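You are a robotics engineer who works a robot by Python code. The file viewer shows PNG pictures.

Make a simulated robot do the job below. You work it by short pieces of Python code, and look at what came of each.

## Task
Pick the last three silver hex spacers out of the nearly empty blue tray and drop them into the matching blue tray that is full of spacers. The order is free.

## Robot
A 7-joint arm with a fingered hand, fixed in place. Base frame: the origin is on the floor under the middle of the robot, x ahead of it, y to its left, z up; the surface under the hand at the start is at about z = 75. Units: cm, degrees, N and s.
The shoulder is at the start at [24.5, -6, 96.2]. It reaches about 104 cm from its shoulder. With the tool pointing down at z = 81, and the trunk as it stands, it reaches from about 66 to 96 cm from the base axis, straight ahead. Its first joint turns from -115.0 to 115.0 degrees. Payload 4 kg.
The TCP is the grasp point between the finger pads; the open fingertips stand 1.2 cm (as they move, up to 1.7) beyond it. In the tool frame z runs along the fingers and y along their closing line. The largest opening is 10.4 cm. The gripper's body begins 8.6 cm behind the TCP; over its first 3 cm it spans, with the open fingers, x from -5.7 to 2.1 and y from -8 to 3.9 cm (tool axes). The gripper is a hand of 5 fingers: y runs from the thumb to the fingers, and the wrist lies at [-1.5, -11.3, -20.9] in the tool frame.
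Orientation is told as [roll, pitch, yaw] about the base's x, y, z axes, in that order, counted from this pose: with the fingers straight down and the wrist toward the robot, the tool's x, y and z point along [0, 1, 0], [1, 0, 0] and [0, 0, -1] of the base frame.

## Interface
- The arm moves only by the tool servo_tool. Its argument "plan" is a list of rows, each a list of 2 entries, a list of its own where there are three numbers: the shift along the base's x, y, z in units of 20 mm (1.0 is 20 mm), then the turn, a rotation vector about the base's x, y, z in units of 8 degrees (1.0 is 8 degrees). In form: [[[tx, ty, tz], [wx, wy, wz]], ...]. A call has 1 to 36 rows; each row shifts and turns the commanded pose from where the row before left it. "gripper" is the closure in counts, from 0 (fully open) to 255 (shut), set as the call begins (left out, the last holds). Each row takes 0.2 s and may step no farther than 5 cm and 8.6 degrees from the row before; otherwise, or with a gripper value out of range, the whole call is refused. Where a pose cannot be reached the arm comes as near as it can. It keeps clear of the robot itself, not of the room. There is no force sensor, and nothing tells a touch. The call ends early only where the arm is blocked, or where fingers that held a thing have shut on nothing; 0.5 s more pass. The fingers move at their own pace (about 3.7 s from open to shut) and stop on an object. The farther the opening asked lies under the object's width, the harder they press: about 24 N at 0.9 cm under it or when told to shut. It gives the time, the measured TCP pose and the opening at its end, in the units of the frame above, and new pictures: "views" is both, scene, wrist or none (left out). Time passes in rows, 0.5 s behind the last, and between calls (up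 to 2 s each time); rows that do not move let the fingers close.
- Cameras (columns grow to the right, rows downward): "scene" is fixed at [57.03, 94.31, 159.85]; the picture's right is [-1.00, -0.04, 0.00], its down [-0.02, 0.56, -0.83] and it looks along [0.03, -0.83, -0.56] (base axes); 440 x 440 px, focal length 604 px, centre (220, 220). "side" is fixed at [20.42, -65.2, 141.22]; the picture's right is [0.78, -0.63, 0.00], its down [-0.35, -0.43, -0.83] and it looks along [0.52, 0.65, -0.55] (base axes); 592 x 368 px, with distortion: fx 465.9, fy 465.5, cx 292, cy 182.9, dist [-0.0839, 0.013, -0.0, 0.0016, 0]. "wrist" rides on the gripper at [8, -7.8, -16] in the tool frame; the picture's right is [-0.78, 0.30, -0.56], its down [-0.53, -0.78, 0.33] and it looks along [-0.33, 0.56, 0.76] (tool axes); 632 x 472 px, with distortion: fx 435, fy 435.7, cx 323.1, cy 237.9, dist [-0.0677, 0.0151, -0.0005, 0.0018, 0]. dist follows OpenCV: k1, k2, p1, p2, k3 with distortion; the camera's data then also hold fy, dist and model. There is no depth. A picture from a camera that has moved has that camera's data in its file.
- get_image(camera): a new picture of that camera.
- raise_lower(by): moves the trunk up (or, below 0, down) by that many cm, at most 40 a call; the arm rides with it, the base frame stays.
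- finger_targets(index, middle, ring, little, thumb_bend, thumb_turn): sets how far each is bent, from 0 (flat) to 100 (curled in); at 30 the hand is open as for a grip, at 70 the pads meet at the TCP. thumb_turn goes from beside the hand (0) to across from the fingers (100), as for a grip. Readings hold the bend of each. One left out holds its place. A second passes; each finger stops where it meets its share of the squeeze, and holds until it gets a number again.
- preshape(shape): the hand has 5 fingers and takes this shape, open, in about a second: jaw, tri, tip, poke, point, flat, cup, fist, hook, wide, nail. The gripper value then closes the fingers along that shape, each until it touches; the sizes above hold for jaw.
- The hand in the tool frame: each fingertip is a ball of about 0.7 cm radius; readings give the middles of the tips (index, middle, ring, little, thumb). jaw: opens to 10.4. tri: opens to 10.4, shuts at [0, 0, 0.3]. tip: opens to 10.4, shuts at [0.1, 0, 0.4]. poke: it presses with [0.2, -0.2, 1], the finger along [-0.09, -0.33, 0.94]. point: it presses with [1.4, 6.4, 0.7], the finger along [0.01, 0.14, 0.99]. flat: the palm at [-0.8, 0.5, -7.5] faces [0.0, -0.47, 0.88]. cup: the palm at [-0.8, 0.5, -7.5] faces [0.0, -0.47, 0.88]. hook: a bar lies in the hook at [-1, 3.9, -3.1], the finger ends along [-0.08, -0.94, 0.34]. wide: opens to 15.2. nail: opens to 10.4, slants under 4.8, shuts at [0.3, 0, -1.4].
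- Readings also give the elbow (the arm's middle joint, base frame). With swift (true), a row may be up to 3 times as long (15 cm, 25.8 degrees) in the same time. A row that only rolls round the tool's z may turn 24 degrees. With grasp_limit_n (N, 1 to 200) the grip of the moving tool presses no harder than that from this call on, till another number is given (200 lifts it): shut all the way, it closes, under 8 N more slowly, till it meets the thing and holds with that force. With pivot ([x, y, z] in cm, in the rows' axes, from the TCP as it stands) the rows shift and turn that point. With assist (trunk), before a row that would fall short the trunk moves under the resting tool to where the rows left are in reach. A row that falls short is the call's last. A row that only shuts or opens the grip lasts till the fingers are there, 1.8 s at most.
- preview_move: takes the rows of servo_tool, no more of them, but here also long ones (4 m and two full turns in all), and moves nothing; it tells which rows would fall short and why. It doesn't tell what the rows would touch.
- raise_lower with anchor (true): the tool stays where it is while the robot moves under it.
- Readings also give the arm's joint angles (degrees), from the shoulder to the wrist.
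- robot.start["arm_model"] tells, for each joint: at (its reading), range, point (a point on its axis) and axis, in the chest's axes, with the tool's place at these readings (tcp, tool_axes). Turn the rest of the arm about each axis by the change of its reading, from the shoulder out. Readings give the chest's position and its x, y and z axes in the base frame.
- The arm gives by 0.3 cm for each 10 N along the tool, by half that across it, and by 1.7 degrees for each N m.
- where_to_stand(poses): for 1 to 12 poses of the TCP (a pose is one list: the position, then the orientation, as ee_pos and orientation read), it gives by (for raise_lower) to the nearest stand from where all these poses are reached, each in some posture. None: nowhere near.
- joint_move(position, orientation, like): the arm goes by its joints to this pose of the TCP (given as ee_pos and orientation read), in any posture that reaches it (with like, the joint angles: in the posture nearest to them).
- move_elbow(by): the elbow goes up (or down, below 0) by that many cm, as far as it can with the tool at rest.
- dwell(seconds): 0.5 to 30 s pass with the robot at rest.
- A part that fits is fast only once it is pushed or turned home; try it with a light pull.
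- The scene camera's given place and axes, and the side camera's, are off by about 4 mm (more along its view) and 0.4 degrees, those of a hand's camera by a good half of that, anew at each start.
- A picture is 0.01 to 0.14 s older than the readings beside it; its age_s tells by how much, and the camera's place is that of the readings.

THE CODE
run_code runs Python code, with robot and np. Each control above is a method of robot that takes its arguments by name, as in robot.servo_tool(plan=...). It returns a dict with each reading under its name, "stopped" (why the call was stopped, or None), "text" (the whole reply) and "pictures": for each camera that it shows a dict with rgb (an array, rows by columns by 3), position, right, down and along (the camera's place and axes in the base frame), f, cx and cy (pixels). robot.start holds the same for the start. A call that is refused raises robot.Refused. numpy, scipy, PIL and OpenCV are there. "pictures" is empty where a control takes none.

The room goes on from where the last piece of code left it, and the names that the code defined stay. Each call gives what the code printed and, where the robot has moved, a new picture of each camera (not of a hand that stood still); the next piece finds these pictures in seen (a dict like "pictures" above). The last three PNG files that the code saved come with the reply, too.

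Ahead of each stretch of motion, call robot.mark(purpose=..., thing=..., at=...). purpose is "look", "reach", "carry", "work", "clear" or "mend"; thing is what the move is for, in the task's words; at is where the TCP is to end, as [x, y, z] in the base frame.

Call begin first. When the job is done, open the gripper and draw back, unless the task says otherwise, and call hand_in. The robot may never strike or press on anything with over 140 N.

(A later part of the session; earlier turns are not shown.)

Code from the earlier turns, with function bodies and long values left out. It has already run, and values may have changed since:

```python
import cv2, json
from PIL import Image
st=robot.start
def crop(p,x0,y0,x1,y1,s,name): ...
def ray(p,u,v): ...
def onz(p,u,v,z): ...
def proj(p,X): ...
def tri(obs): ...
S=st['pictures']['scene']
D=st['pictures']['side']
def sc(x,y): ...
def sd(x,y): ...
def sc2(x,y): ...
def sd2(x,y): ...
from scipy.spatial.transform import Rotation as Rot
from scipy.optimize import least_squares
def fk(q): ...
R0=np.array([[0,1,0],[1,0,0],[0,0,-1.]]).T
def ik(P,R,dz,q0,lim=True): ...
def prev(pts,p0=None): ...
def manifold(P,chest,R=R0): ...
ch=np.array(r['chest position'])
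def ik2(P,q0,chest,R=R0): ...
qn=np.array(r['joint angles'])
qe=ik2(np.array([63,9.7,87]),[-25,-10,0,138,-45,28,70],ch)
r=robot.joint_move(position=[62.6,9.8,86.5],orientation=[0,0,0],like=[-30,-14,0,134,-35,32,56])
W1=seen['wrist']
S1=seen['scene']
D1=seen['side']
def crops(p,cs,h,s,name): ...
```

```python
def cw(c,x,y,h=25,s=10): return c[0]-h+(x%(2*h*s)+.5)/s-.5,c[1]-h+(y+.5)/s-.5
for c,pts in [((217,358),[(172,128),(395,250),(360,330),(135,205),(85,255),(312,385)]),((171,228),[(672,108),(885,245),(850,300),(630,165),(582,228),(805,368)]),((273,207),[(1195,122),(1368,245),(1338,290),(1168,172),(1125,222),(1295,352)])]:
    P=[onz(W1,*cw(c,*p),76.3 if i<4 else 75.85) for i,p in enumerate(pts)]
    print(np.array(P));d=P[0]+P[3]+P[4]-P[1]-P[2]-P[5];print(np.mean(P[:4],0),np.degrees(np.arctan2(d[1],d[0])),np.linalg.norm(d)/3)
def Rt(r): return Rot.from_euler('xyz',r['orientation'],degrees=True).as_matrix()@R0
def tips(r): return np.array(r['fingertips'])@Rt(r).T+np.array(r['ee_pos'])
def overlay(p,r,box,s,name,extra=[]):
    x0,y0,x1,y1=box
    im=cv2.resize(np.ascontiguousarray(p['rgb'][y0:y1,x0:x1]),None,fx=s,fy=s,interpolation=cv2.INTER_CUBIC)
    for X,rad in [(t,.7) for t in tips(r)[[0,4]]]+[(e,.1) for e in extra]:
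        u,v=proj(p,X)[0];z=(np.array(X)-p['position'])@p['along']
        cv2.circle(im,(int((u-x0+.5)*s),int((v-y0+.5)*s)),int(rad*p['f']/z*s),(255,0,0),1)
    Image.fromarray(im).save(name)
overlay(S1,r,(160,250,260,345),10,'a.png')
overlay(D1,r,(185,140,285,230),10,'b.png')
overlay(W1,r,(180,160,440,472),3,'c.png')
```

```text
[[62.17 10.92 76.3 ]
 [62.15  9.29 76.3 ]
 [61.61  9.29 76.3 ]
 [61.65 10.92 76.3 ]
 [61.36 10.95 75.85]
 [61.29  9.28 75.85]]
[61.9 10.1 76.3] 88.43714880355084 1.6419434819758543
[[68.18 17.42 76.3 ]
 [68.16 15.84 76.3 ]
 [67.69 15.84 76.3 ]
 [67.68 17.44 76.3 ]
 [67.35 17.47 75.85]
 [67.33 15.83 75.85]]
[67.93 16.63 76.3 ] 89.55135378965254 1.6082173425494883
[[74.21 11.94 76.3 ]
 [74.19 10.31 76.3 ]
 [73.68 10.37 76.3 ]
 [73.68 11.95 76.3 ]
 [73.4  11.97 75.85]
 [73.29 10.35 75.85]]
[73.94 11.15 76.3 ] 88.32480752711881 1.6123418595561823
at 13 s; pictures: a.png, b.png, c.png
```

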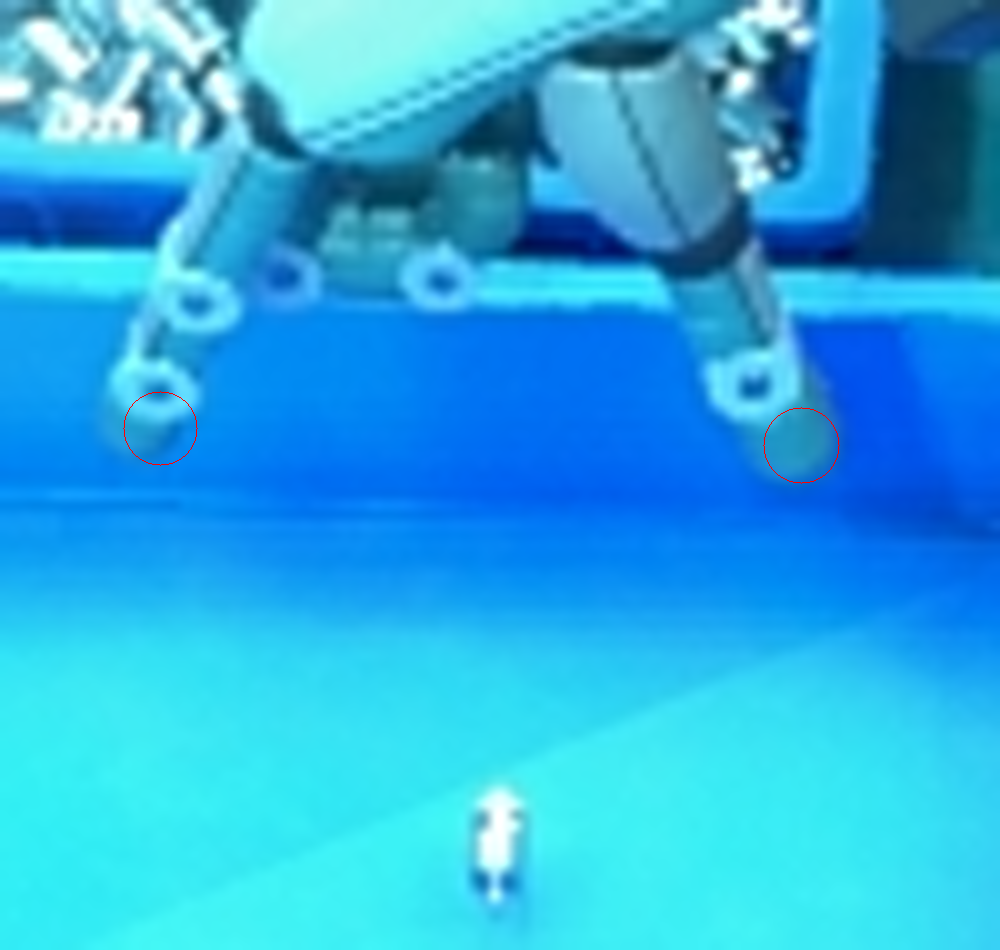

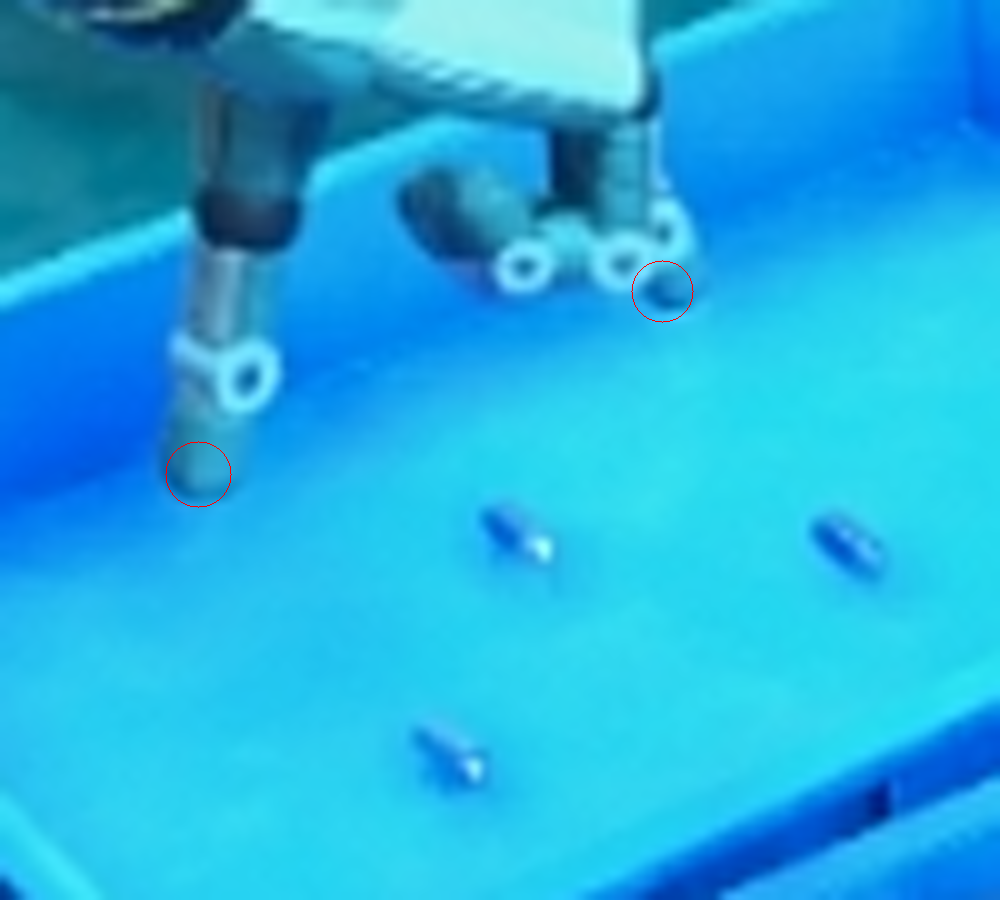

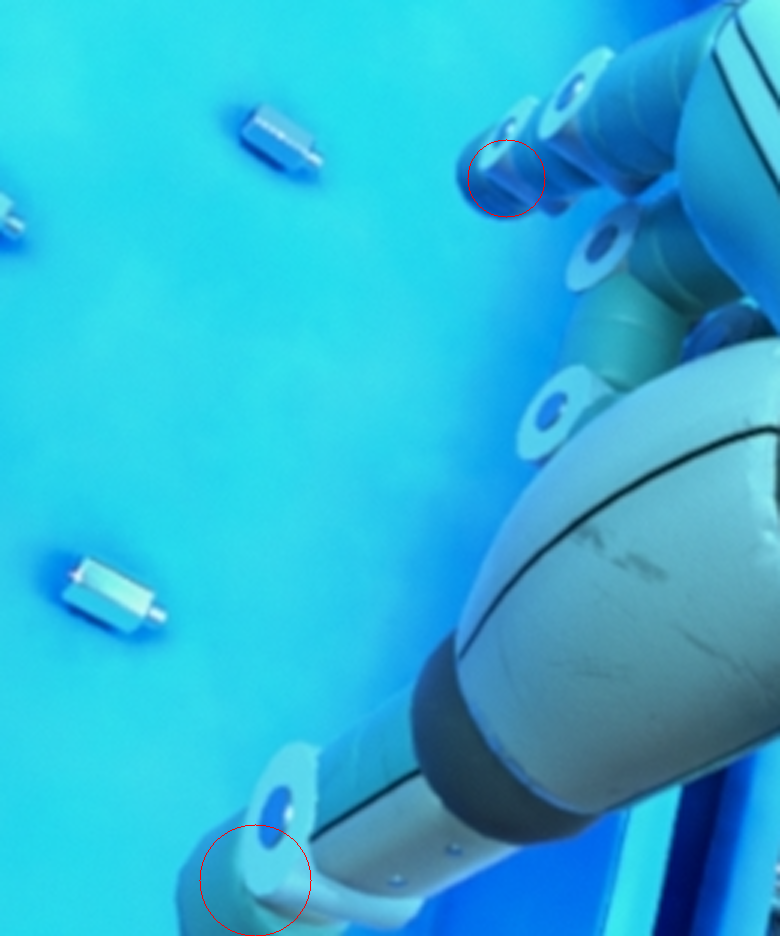

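```python
from scipy.interpolate import PchipInterpolator
cmd=np.array(r['ee_pos'],float)
def go(pts,n,grip=None,views=None,ease=True,**kw):
    global cmd,r
    P=np.vstack([cmd]+[np.array(p,float) for p in pts])
    s=np.r_[0,np.cumsum(np.linalg.norm(np.diff(P,axis=0),axis=1)+1e-6)]
    f=PchipInterpolator(s,P) 
    t=np.linspace(0,1,n+1)
    if ease: t=.3*t+.7*(3*t**2-2*t**3)
    Q=f(t*s[-1])
    plan=[[[float(x) for x in d/2],[0,0,0]] for d in np.diff(Q,axis=0)]
    if grip is not None: kw['gripper']=grip
    if views: kw['views']=views
    r=robot.servo_tool(plan=plan,**kw);cmd=P[-1].copy()
    print('stopped',r['stopped'],'t',r['time'],'cmd',cmd,'pos',r['ee_pos'],r['orientation'],'w',r['gripper_width'],'\n tips',r['fingertips'],'\n',tips(r)[[0,4]],r['joint angles'],r['bend'])
    return r
robot.mark(purpose="reach",thing="nearest silver hex spacer in the nearly empty blue tray",at=[62.1,9.8,78.2])
go([[62.1,9.8,78.2]],14,grip=202);
```

```text
stopped None t 16.7 cmd [62.1  9.8 78.2] pos [62.13, 9.96, 78.37] [0.1, 0.1, 0.0] w 2.18 
 tips [[0.22, 1.79, -1.47], [-0.8, -0.38, -4.72], [-2.49, -0.69, -5.52], [-3.6, -0.86, -6.24], [0.22, -1.81, -1.46]] 
 [[63.92 10.18 79.84]
 [60.32 10.18 79.83]] [-20.6, -7.6, 10.2, 143.6, -57.0, 19.9, 81.6] [72.0, 93.0, 95.0, 96.0, 50.0, 100.0]
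at 17 s; pictures: scene, wrist, side
```

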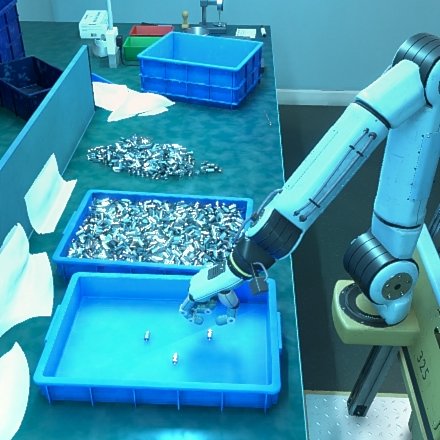

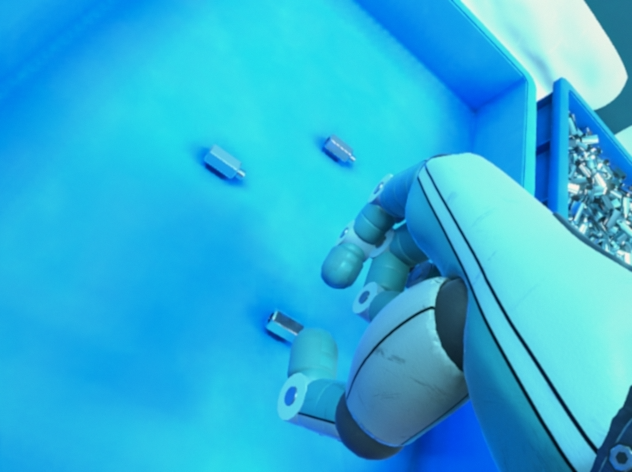

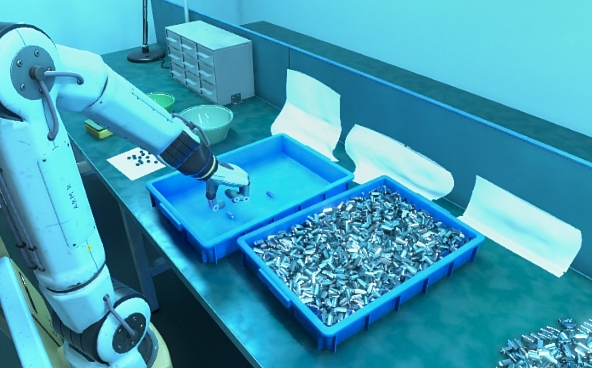

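```python
W2=seen['wrist'];S2=seen['scene'];D2=seen['side']
crops(W2,[(286,327),(224,163),(339,151)],25,10,'a.png')
overlay(S2,r,(165,275,255,365),10,'b.png',[[62.1,10.1,75.9]])
overlay(W2,r,(240,190,420,440),4,'c.png',[[62.1,10.1,75.9],[62.1,10.1,76.3]])
```

```text
at 17 s; pictures: a.png, b.png, c.png
```

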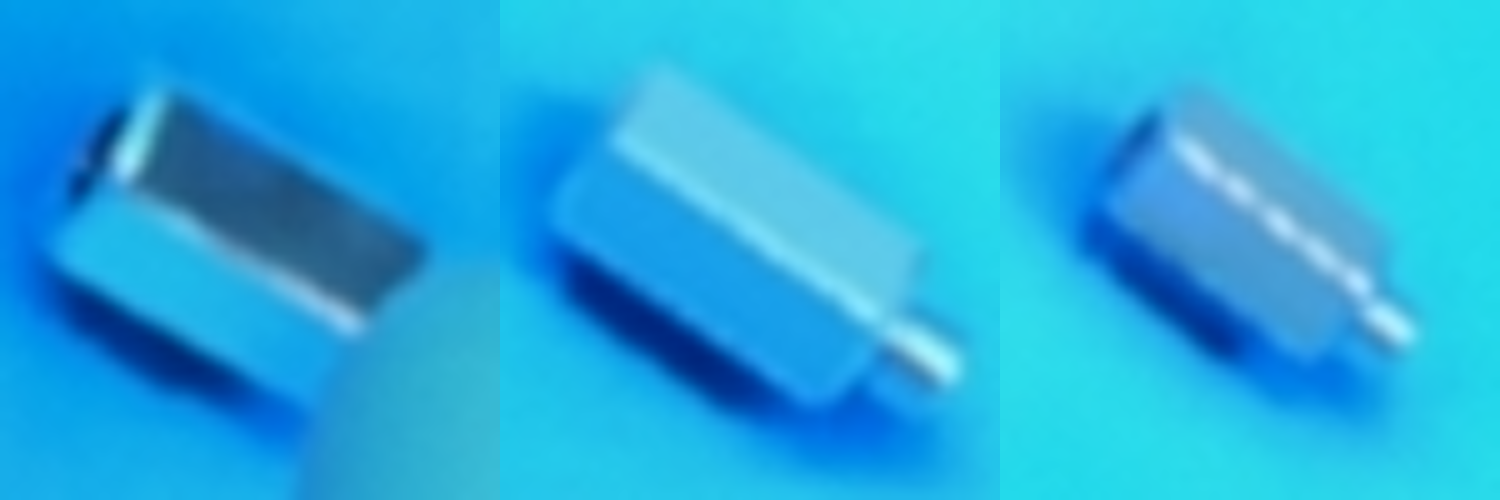

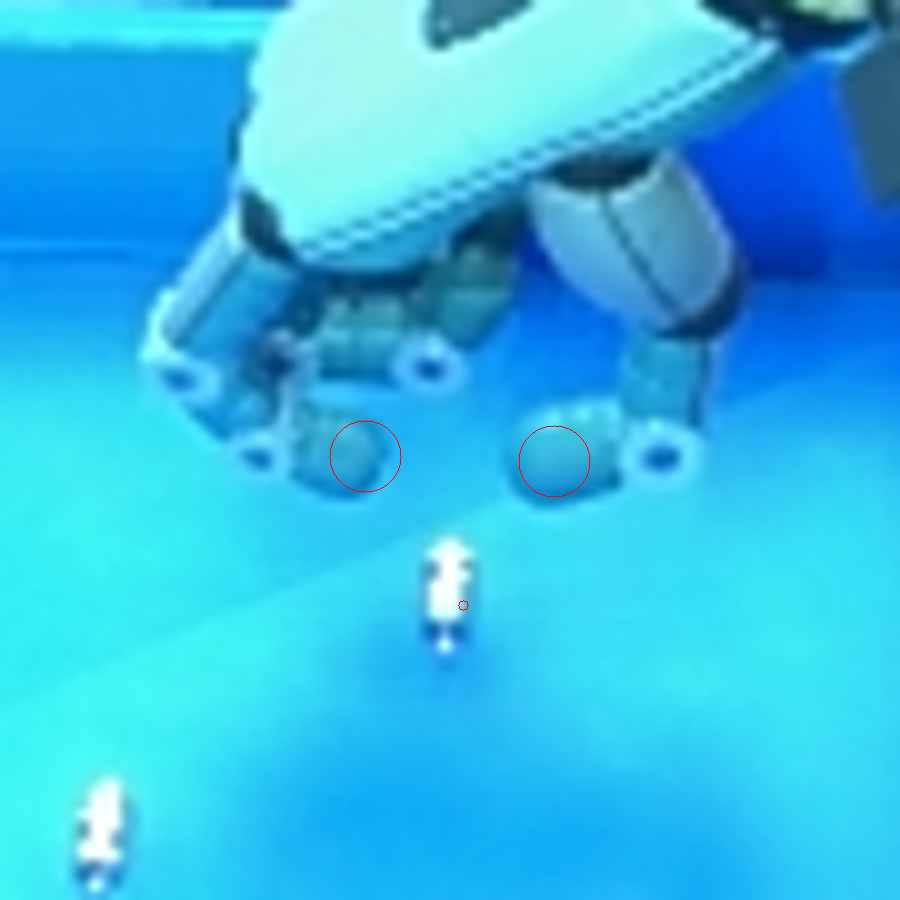

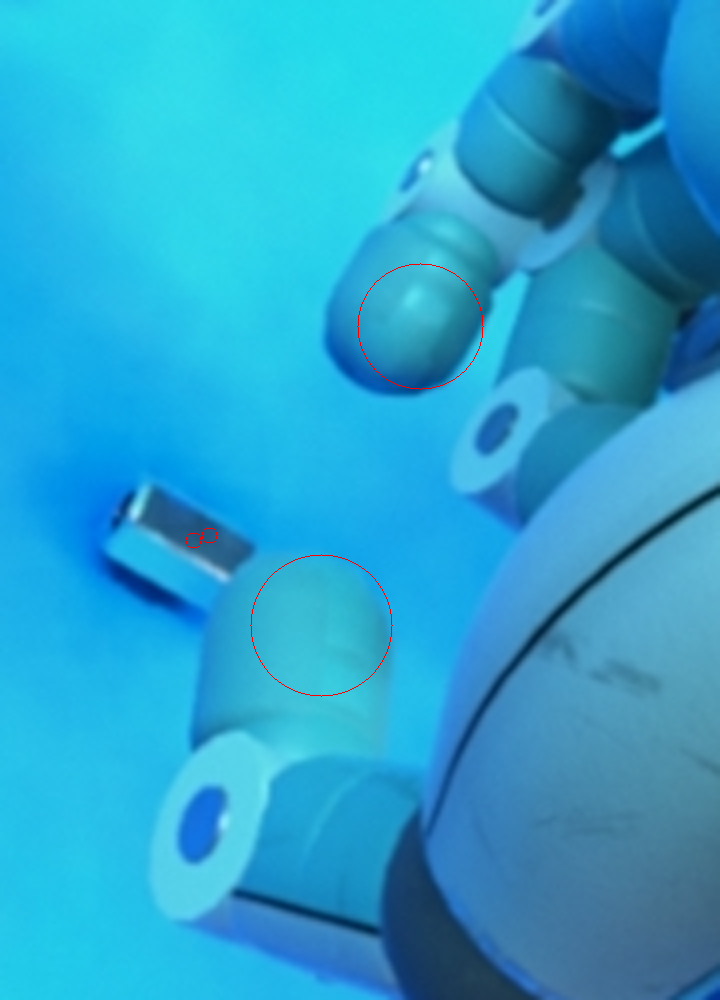

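```python
A=[((217,358),[(172,128),(395,250),(360,330),(135,205)]),((171,228),[(672,108),(885,245),(850,300),(630,165)]),((273,207),[(1195,122),(1368,245),(1338,290),(1168,172)])]
B=[((286,327),[(160,78),(432,245),(378,338),(118,178)]),((224,163),[(660,62),(925,248),(882,325),(610,135)]),((339,151),[(1195,82),(1395,245),(1368,298),(1165,135)])]
for (c1,p1),(c2,p2) in zip(A,B):
    u1=np.mean([cw(c1,*p) for p in p1],0);u2=np.mean([cw(c2,*p) for p in p2],0)
    print(tri([(W1,*u1),(W2,*u2)]),tri([(W1,u1[0]+4.5,u1[1]),(W2,u2[0]+4.5,u2[1])]),onz(W2,u2[0]+4.5,u2[1],76.3),onz(W1,u1[0]+4.5,u1[1],76.3))
```

```text
(array([62.02, 10.16, 76.14]), [0.12, 0.12]) (array([62.2 ,  9.85, 75.97]), [0.13, 0.13]) [62.14 10.1  76.3 ] [62.03  9.85 76.3 ]
(array([67.78, 16.73, 76.62]), [0.08, 0.08]) (array([67.97, 16.52, 76.58]), [0.1, 0.1]) [68.2 16.6 76.3] [68.1 16.4 76.3]
(array([73.85, 11.25, 76.45]), [0.06, 0.06]) (array([74.09, 10.95, 76.46]), [0.08, 0.08]) [74.29 10.97 76.3 ] [74.18 10.84 76.3 ]
at 17 s; pictures: none, as the robot has not moved
```

```python
robot.mark(purpose="reach",thing="nearest silver hex spacer in the nearly empty blue tray",at=[62.1,9.85,74.7])
cmd=np.array([62.11,9.92,78.33])
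go([[62.12,9.85,74.7]],7);
```

```text
stopped None t 18.6 cmd [62.12  9.85 74.7 ] pos [62.12, 9.79, 74.83] [0.1, 0.1, 0.0] w 2.19 
 tips [[0.22, 1.79, -1.47], [-0.8, -0.38, -4.72], [-2.49, -0.69, -5.52], [-3.6, -0.86, -6.24], [0.22, -1.81, -1.46]] 
 [[63.91 10.01 76.3 ]
 [60.31 10.01 76.29]] [-17.5, -3.0, 13.7, 146.6, -78.9, 17.7, 104.6] [72.0, 93.0, 95.0, 96.0, 50.0, 100.0]
at 19 s; pictures: scene, wrist, side
```

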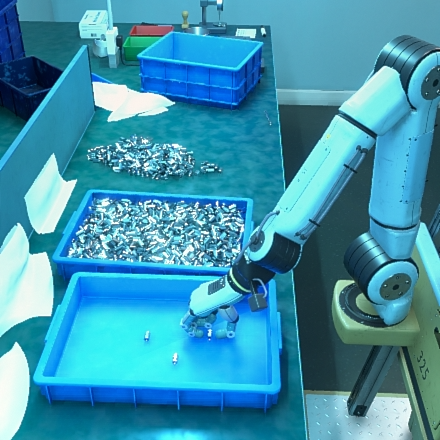

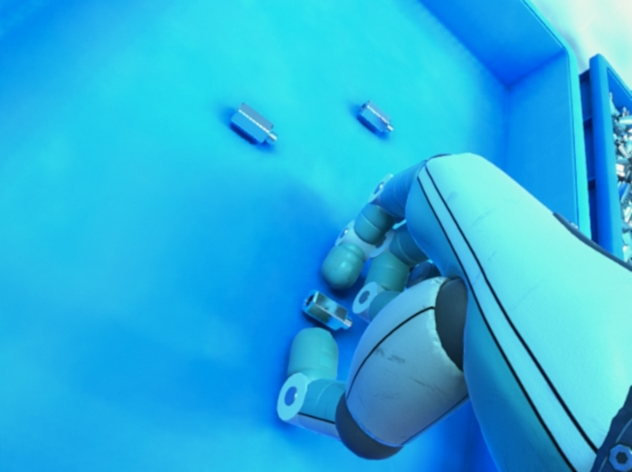

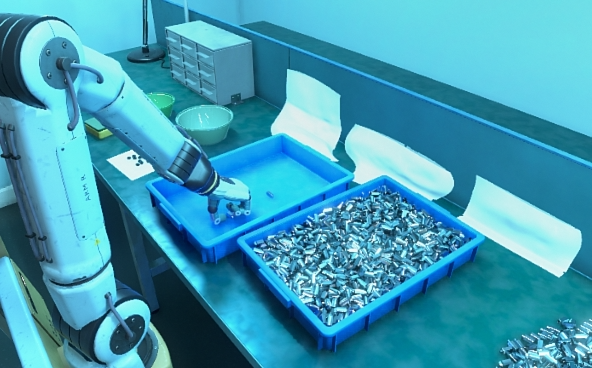

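```python
W3=seen['wrist'];S3=seen['scene'];D3=seen['side'];r3=r
crops(W3,[(327,311),(253,124),(376,119)],25,10,'a.png')
overlay(S3,r,(165,285,255,375),10,'b.png')
overlay(W3,r,(240,190,420,440),4,'c.png')
prev([[62.12,9.85,74.4]])
print(fk(r['joint angles'])[0]+r['chest position'])
```

```text
[[62.12, 9.85, 74.4]] every row is in reach
[61.91  9.79 74.94]
at 19 s; pictures: scene, wrist, side, a.png, b.png, c.png
```

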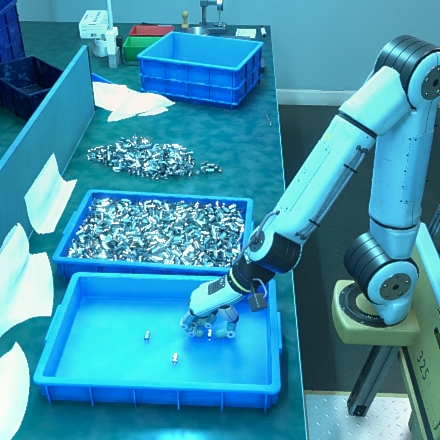

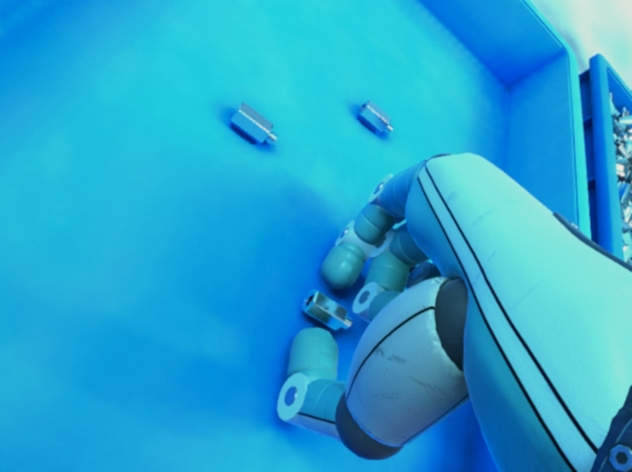

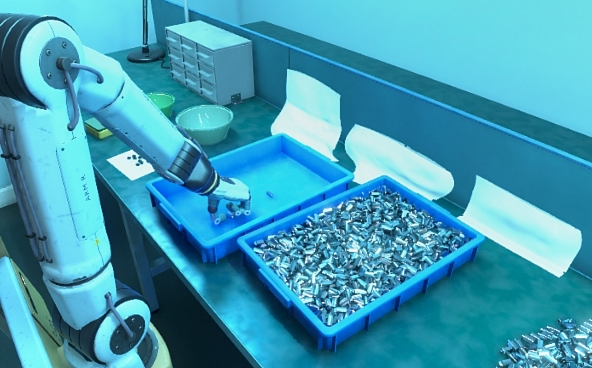

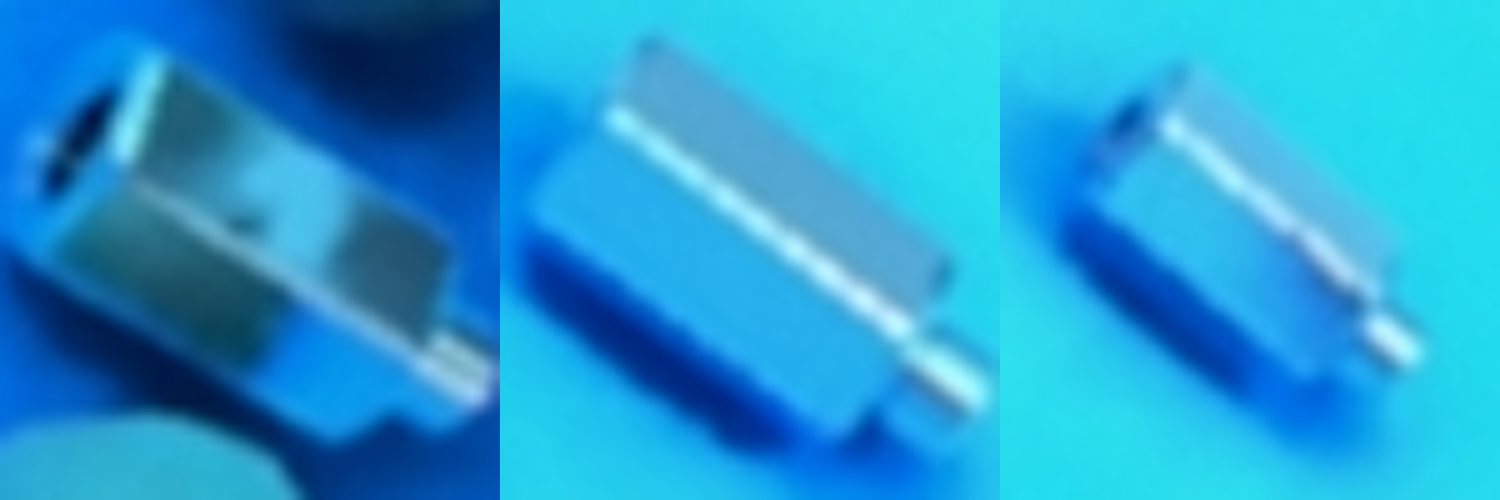

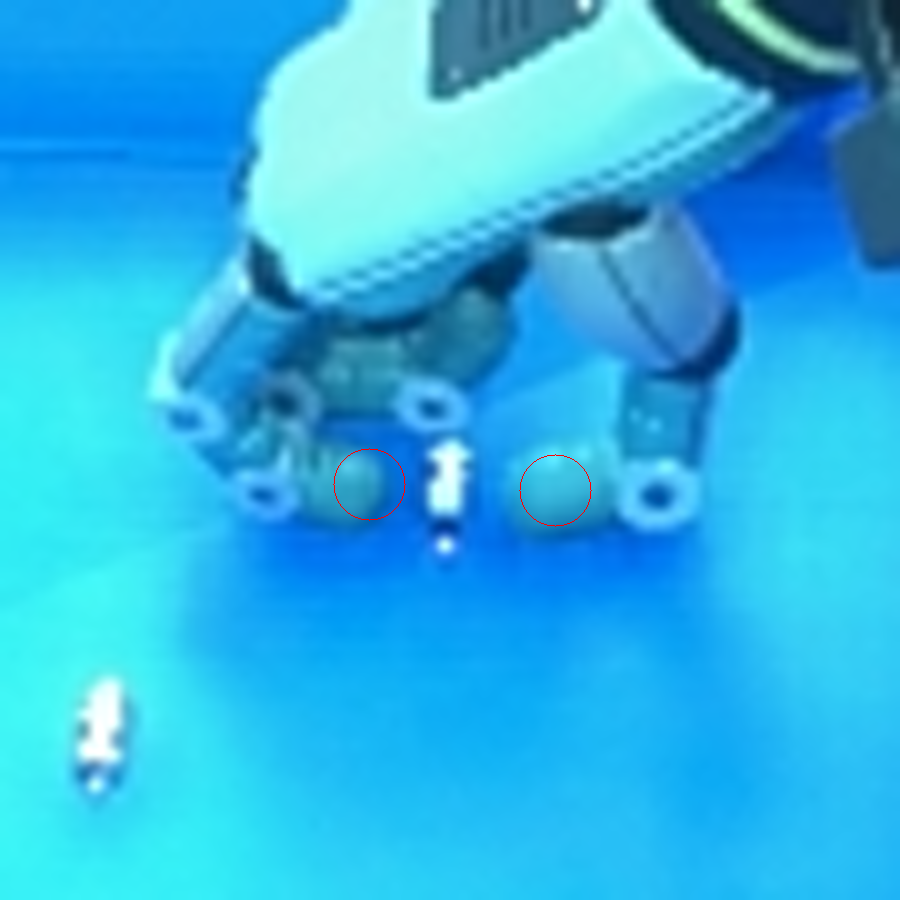

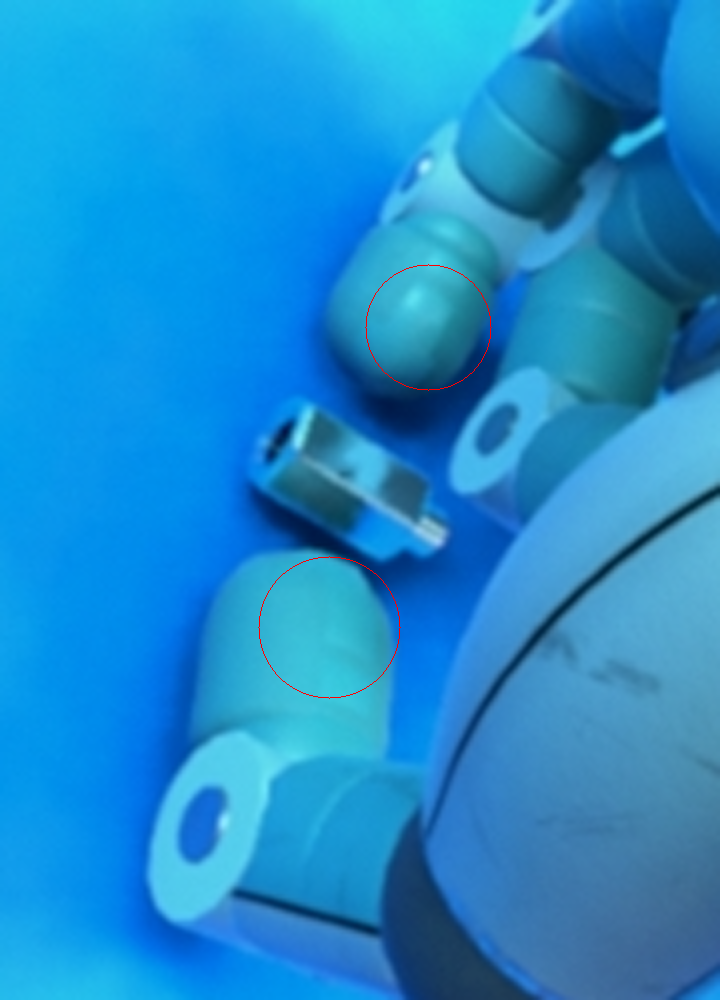

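```python
robot.mark(purpose="reach",thing="nearest silver hex spacer in the nearly empty blue tray",at=[62.15,9.9,74.4])
go([[62.15,9.9,74.3]],2,views='wrist');
W4=r['pictures']['wrist']
print(fk(r['joint angles'])[0]+r['chest position'])
def shift(a,b,c,h=22,m=20):
    g=lambda p:cv2.resize(cv2.cvtColor(np.ascontiguousarray(p),cv2.COLOR_RGB2GRAY),None,fx=4,fy=4,interpolation=cv2.INTER_CUBIC)
    x,y=c;T=g(a['rgb'][y-h:y+h,x-h:x+h]);I=g(b['rgb'][y-h-m:y+h+m,x-h-m:x+h+m])
    _,v,_,l=cv2.minMaxLoc(cv2.matchTemplate(I,T,cv2.TM_CCOEFF_NORMED));return np.array(l)/4-m,round(v,2)
for c in [(327,311),(253,124),(376,119)]:
    X=onz(W3,*c,76);print(shift(W3,W4,c,16),proj(W3,X-[.03,.05,-.4])-c)
print(shift(W3,W4,(292,397)),shift(W3,W4,(350,245),14))
```

```text
stopped None t 19.4 cmd [62.15  9.9  74.3 ] pos [62.09, 9.87, 74.65] [0.3, -0.2, -0.1] w 2.21 
 tips [[0.25, 1.69, -1.5], [-0.8, -0.38, -4.72], [-2.49, -0.69, -5.52], [-3.6, -0.86, -6.24], [0.21, -1.8, -1.59]] 
 [[63.78 10.11 76.16]
 [60.28 10.07 76.23]] [-17.4, -2.6, 13.8, 146.6, -80.9, 17.8, 106.8] [72.0, 93.0, 95.0, 96.0, 50.0, 100.0]
[62.08  9.81 74.81]
(array([1.25, 1.75]), 0.93) [[ 6.2  -0.75]]
(array([0.  , 0.75]), 0.97) [[ 4.63 -3.7 ]]
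(array([0.5 , 0.75]), 0.99) [[ 5.18 -2.93]]
(array([0.5 , 0.25]), 1.0) (array([-0.25,  1.  ]), 0.99)
at 19 s; pictures: scene, wrist, side
```

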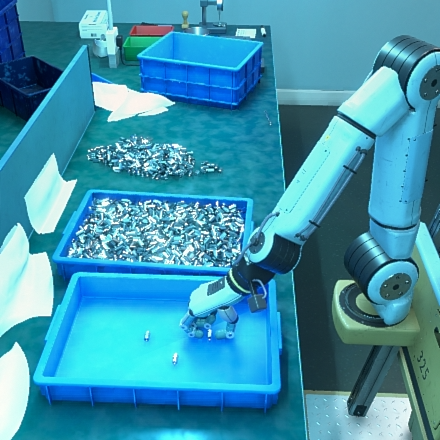

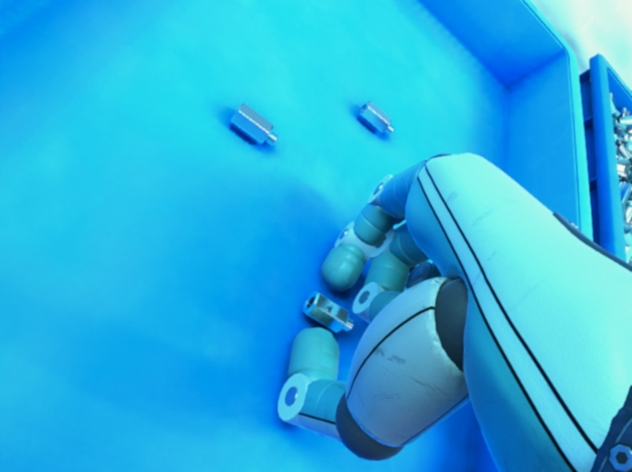

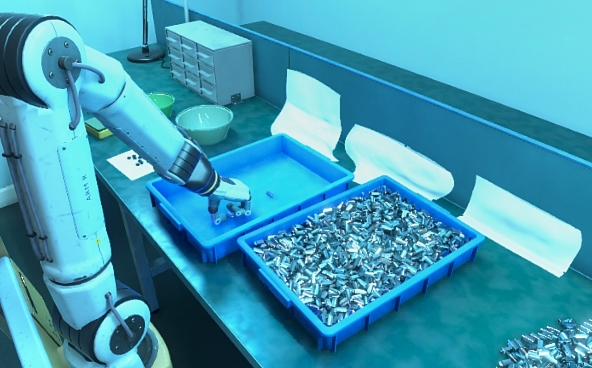

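```python
def show():
    print('stopped',r['stopped'],'t',r['time'],'cmd',cmd,'pos',r['ee_pos'],r['orientation'],'w',r['gripper_width'],'\n tips',r['fingertips'],r['bend'])
Z=[[0,0,0],[0,0,0]]
robot.mark(purpose="reach",thing="nearest silver hex spacer in the nearly empty blue tray",at=[62.1,9.9,74.7])
r=robot.servo_tool(plan=[Z,Z,Z],gripper=255,grasp_limit_n=5);show()
```

```text
stopped None t 21.4 cmd [62.15  9.9  74.3 ] pos [62.08, 10.0, 74.61] [0.3, -0.2, 0.0] w 0.96 
 tips [[0.4, 0.99, -1.5], [-0.91, -0.41, -5.48], [-2.4, -0.73, -6.16], [-3.6, -0.71, -6.81], [0.23, -1.21, -1.64]] [75.0, 98.0, 100.0, 100.0, 50.0, 100.0]
at 21 s; pictures: scene, wrist, side
```

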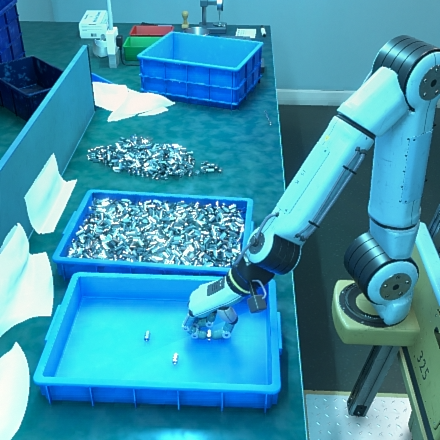

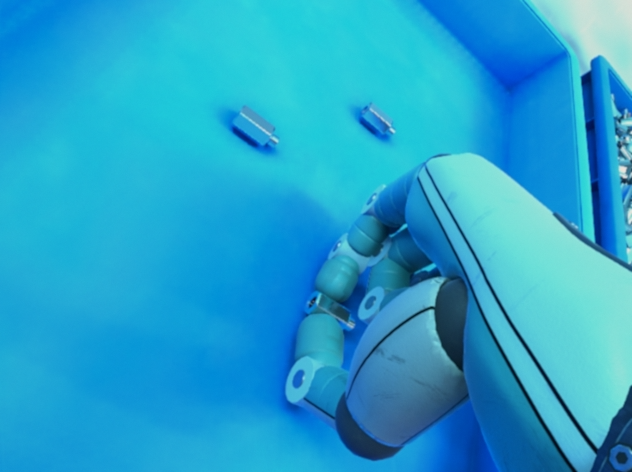

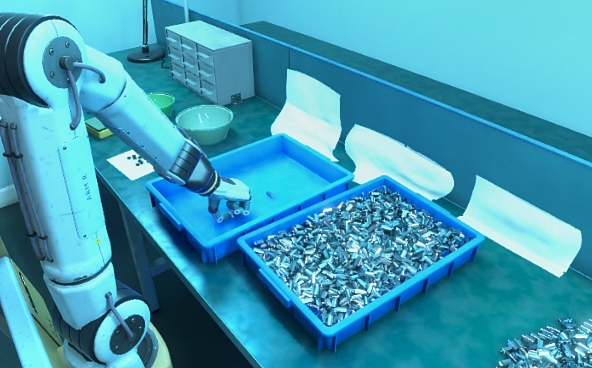

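```python
robot.mark(purpose="carry",thing="first silver hex spacer",at=[62.15,9.9,78.3])
go([cmd+[0,0,4]],5,ease=False,views='wrist');
crop(r['pictures']['wrist'],260,230,400,390,5,'a.png')
```

```text
stopped None t 22.9 cmd [62.15  9.9  78.3 ] pos [61.92, 9.85, 78.33] [0.2, 0.1, 0.1] w 0.66 
 tips [[0.42, 0.9, -1.36], [-0.92, -0.26, -5.72], [-2.48, -0.51, -6.3], [-3.66, -0.59, -6.8], [0.3, -1.19, -1.57]] 
 [[62.82 10.27 79.69]
 [60.73 10.14 79.9 ]] [-19.8, -7.7, 11.0, 143.7, -57.1, 19.8, 81.9] [75.0, 100.0, 100.0, 100.0, 50.0, 100.0]
at 23 s; pictures: scene, wrist, side, a.png
```

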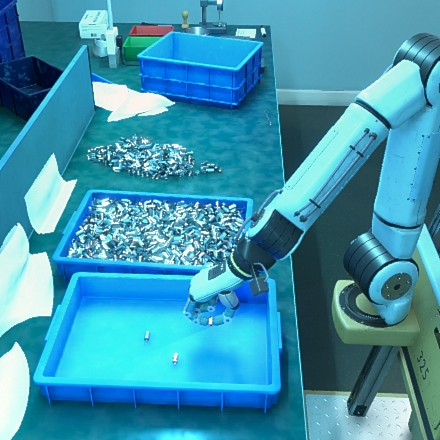

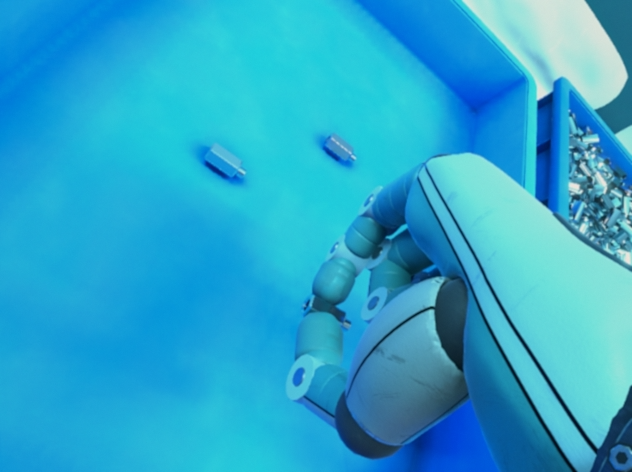

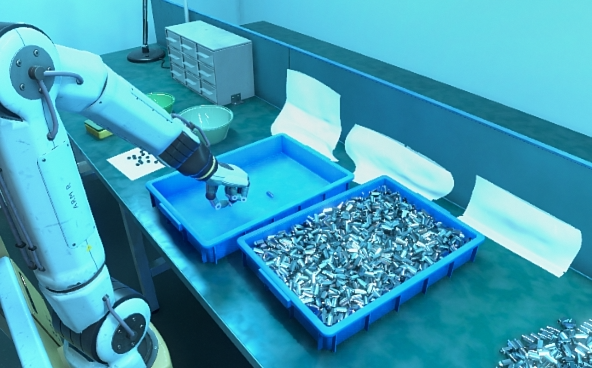

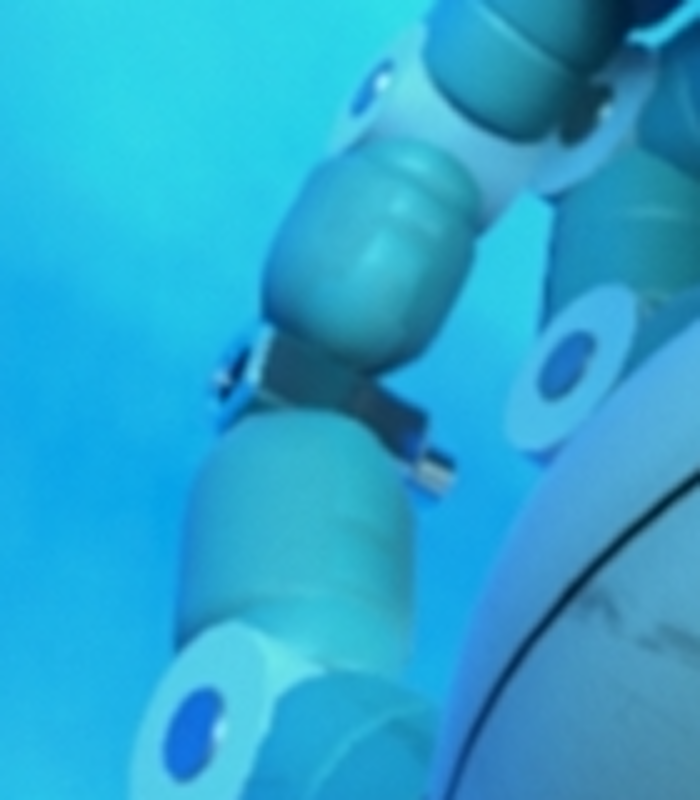

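```python
W0=st['pictures']['wrist']
def ortho(p,z,xs,ys):
    X,Y=np.meshgrid(xs,ys);uv=proj(p,np.c_[X.ravel(),Y.ravel(),np.full(X.size,z)]).astype(np.float32)
    g=cv2.cvtColor(np.ascontiguousarray(p['rgb']),cv2.COLOR_RGB2GRAY).astype(np.float32)
    o=cv2.remap(g,uv[:,0].reshape(X.shape),uv[:,1].reshape(X.shape),cv2.INTER_LINEAR)
    return cv2.GaussianBlur(o,(0,0),2)-cv2.GaussianBlur(o,(0,0),12)
xs=np.arange(68,82,.1);ys=np.arange(-23,-11,.1)
for z in np.arange(77,83,.4):
    a,b,c=[ortho(p,z,xs,ys).ravel() for p in (W0,D,S)]
    print(round(z,1),np.corrcoef([a,b,c])[[0,0,1],[1,2,2]])
```

```text
77.0 [-0.08  0.05  0.05]
77.4 [-0.09  0.03  0.06]
77.8 [-0.1  -0.08  0.06]
78.2 [-0.12 -0.12  0.02]
78.6 [-0.06 -0.04 -0.09]
79.0 [ 0.06 -0.03 -0.05]
79.4 [ 0.21 -0.01 -0.03]
79.8 [0.3  0.18 0.  ]
80.2 [0.26 0.18 0.05]
80.6 [ 0.17 -0.04 -0.01]
81.0 [ 0.09 -0.2   0.02]
81.4 [ 0.03 -0.11  0.01]
81.8 [-0.   -0.    0.08]
82.2 [0.01 0.02 0.06]
82.6 [0.02 0.09 0.07]
at 23 s; pictures: none, as the robot has not moved
```

```python
robot.mark(purpose="carry",thing="first silver hex spacer to the full blue tray",at=[71.5,-16,81])
go([[62.8,9,82],[66,2,85],[69.5,-8,85],[71.3,-15,83],[71.5,-16,81]],15,views='wrist');
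```

```text
stopped None t 26.5 cmd [ 71.5 -16.   81. ] pos [71.28, -15.91, 80.84] [0.0, -0.1, 0.1] w 0.66 
 tips [[0.37, 0.84, -1.56], [-0.92, -0.26, -5.72], [-2.48, -0.51, -6.3], [-3.66, -0.59, -6.8], [0.25, -1.22, -1.49]] 
 [[ 72.12 -15.54  82.4 ]
 [ 70.06 -15.66  82.33]] [-68.5, -7.9, -83.2, 131.9, 10.5, 13.4, -26.6] [75.0, 100.0, 100.0, 100.0, 50.0, 100.0]
at 26 s; pictures: scene, wrist, side
```

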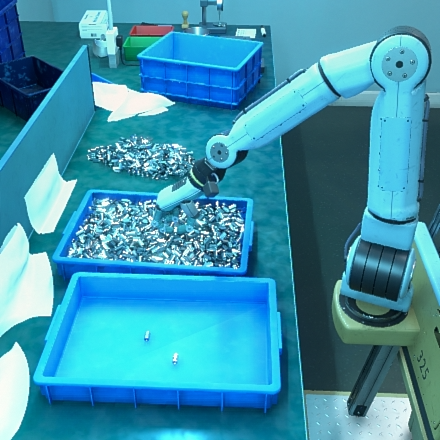

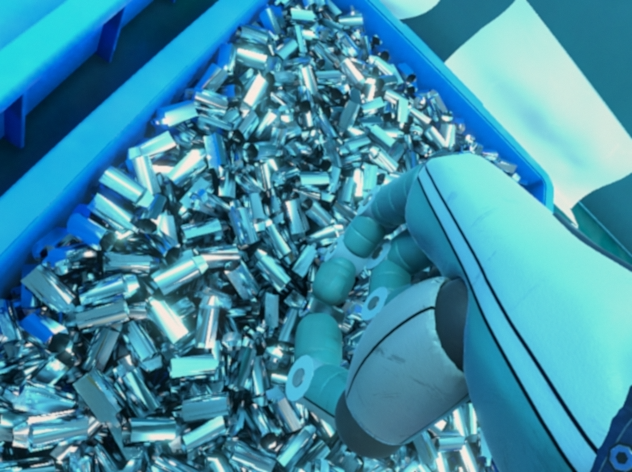

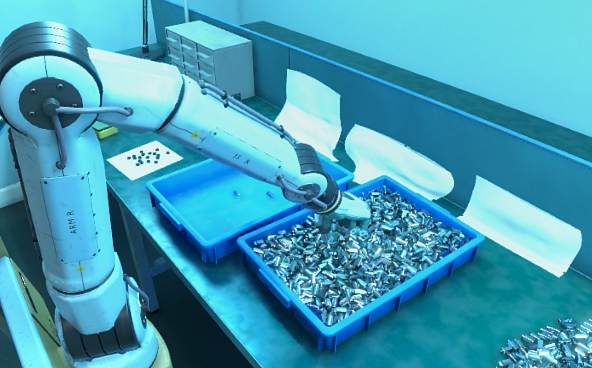

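```python
Wa=seen['wrist']
robot.mark(purpose="clear",thing="first silver hex spacer, dropped in the full blue tray",at=[71.5,-16,81])
r=robot.servo_tool(plan=[Z,Z],gripper=202,views='wrist');show()
Wb=r['pictures']['wrist']
def pair(a,b,name,box=(230,230,400,400),s=4):
    x0,y0,x1,y1=box
    Image.fromarray(np.hstack([cv2.resize(np.ascontiguousarray(p['rgb'][y0:y1,x0:x1]),None,fx=s,fy=s,interpolation=cv2.INTER_CUBIC) for p in (a,b)])).save(name)
pair(Wa,Wb,'a.png')
C=[((327,311),[(150,45),(455,245),(425,362),(120,175)]),((253,124),[(650,35),(950,262),(912,330),(610,112)]),((376,119),[(1190,62),(1400,245),(1378,308),(1165,120)])]
for c,p in C:
    u=np.mean([cw(c,*q) for q in p],0);print(onz(W3,u[0]+5,u[1],76.3))
prev([[71,-12,84],[69,5,84],[68.2,16.3,79],[68.2,16.3,74.5]])
```

```text
stopped None t 28.3 cmd [ 71.5 -16.   81. ] pos [71.24, -15.95, 80.82] [0.0, 0.3, 0.0] w 2.09 
 tips [[0.32, 1.83, -1.48], [-0.87, -0.45, -4.7], [-2.61, -0.74, -5.6], [-3.54, -0.82, -6.3], [0.28, -1.83, -1.56]] [72.0, 93.0, 95.0, 97.0, 50.0, 100.0]
[62.15 10.   76.3 ]
[68.2  16.56 76.3 ]
[74.34 10.9  76.3 ]
[[71, -12, 84], [69, 5, 84], [68.2, 16.3, 79], [68.2, 16.3, 74.5]] every row is in reach
at 30 s; pictures: scene, wrist, side, a.png
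```

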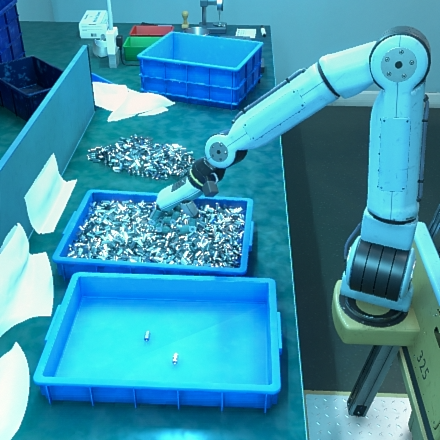

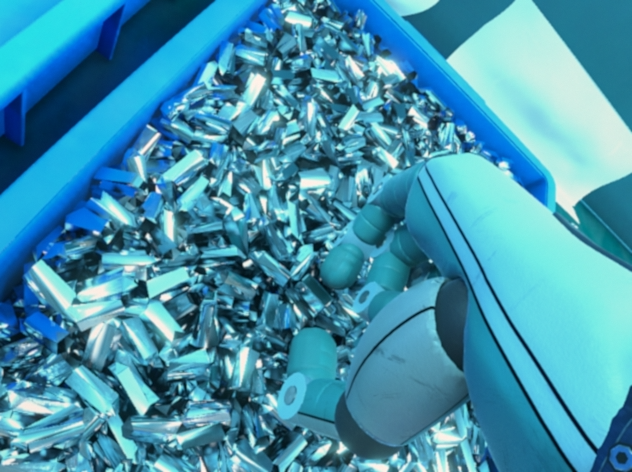

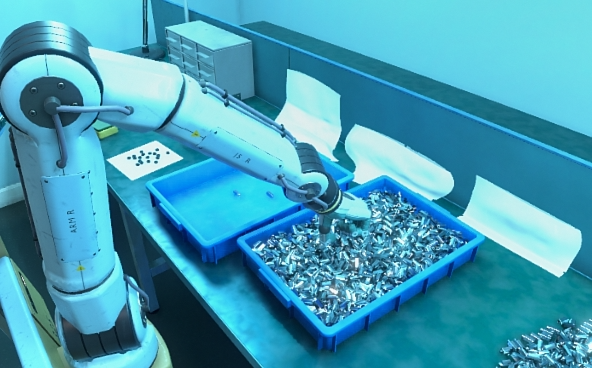

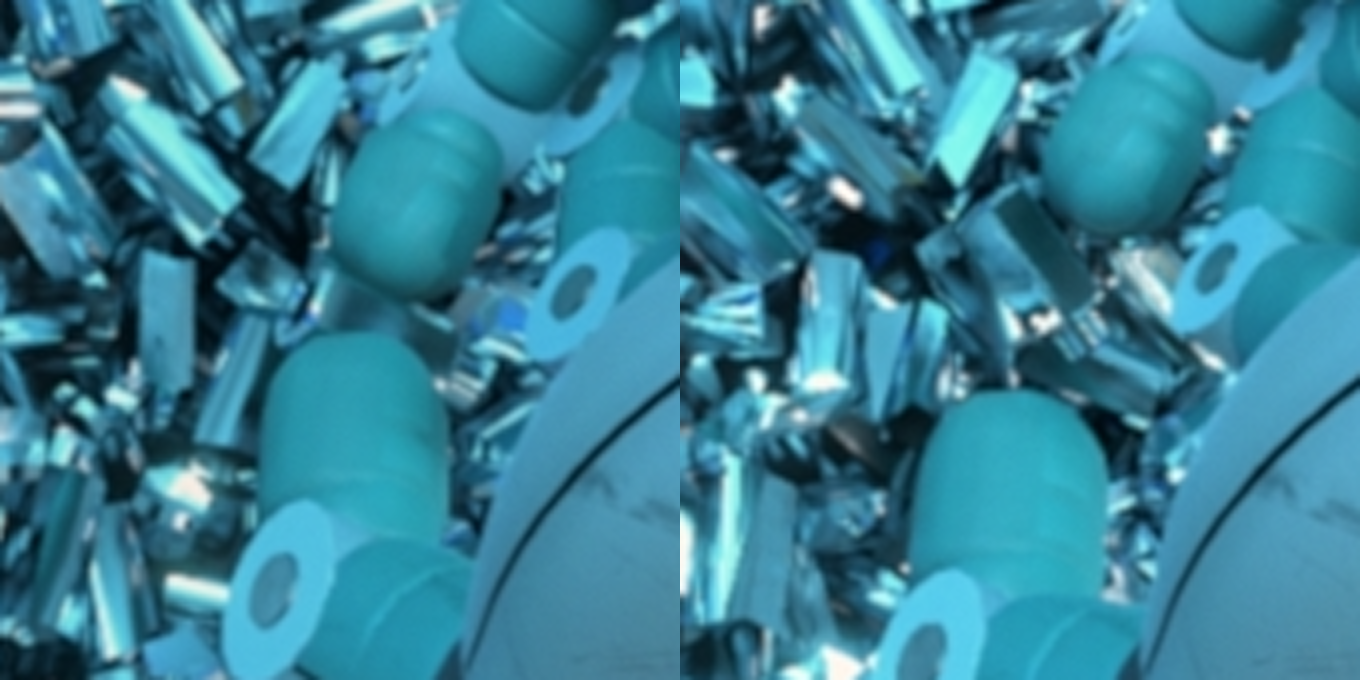

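```python
robot.mark(purpose="reach",thing="second silver hex spacer in the nearly empty blue tray",at=[68.2,16.27,76.8])
cmd=np.array([71.32,-15.95,80.9])
go([[71.1,-13,83.2],[70,-3,84.5],[68.8,9,83],[68.25,15.7,79.3],[68.2,16.27,76.8]],15,views='wrist');
W5=r['pictures']['wrist']
c=proj(W5,[68.2,16.56,76.3])[0]-[5,0];print(c)
crops(W5,[tuple(c.round().astype(int))],40,10,'a.png')
```

```text
stopped None t 33.9 cmd [68.2  16.27 76.8 ] pos [68.37, 16.26, 76.93] [0.0, 0.3, 0.0] w 2.09 
 tips [[0.32, 1.83, -1.48], [-0.87, -0.45, -4.7], [-2.46, -0.72, -5.57], [-3.69, -0.81, -6.23], [0.28, -1.83, -1.56]] 
 [[70.21 16.58 78.4 ]
 [66.55 16.54 78.5 ]] [-32.7, 5.3, 2.4, 132.2, -62.7, 23.0, 89.9] [72.0, 93.0, 95.0, 96.0, 50.0, 100.0]
[295.16 320.02]
at 34 s; pictures: scene, wrist, side, a.png
```

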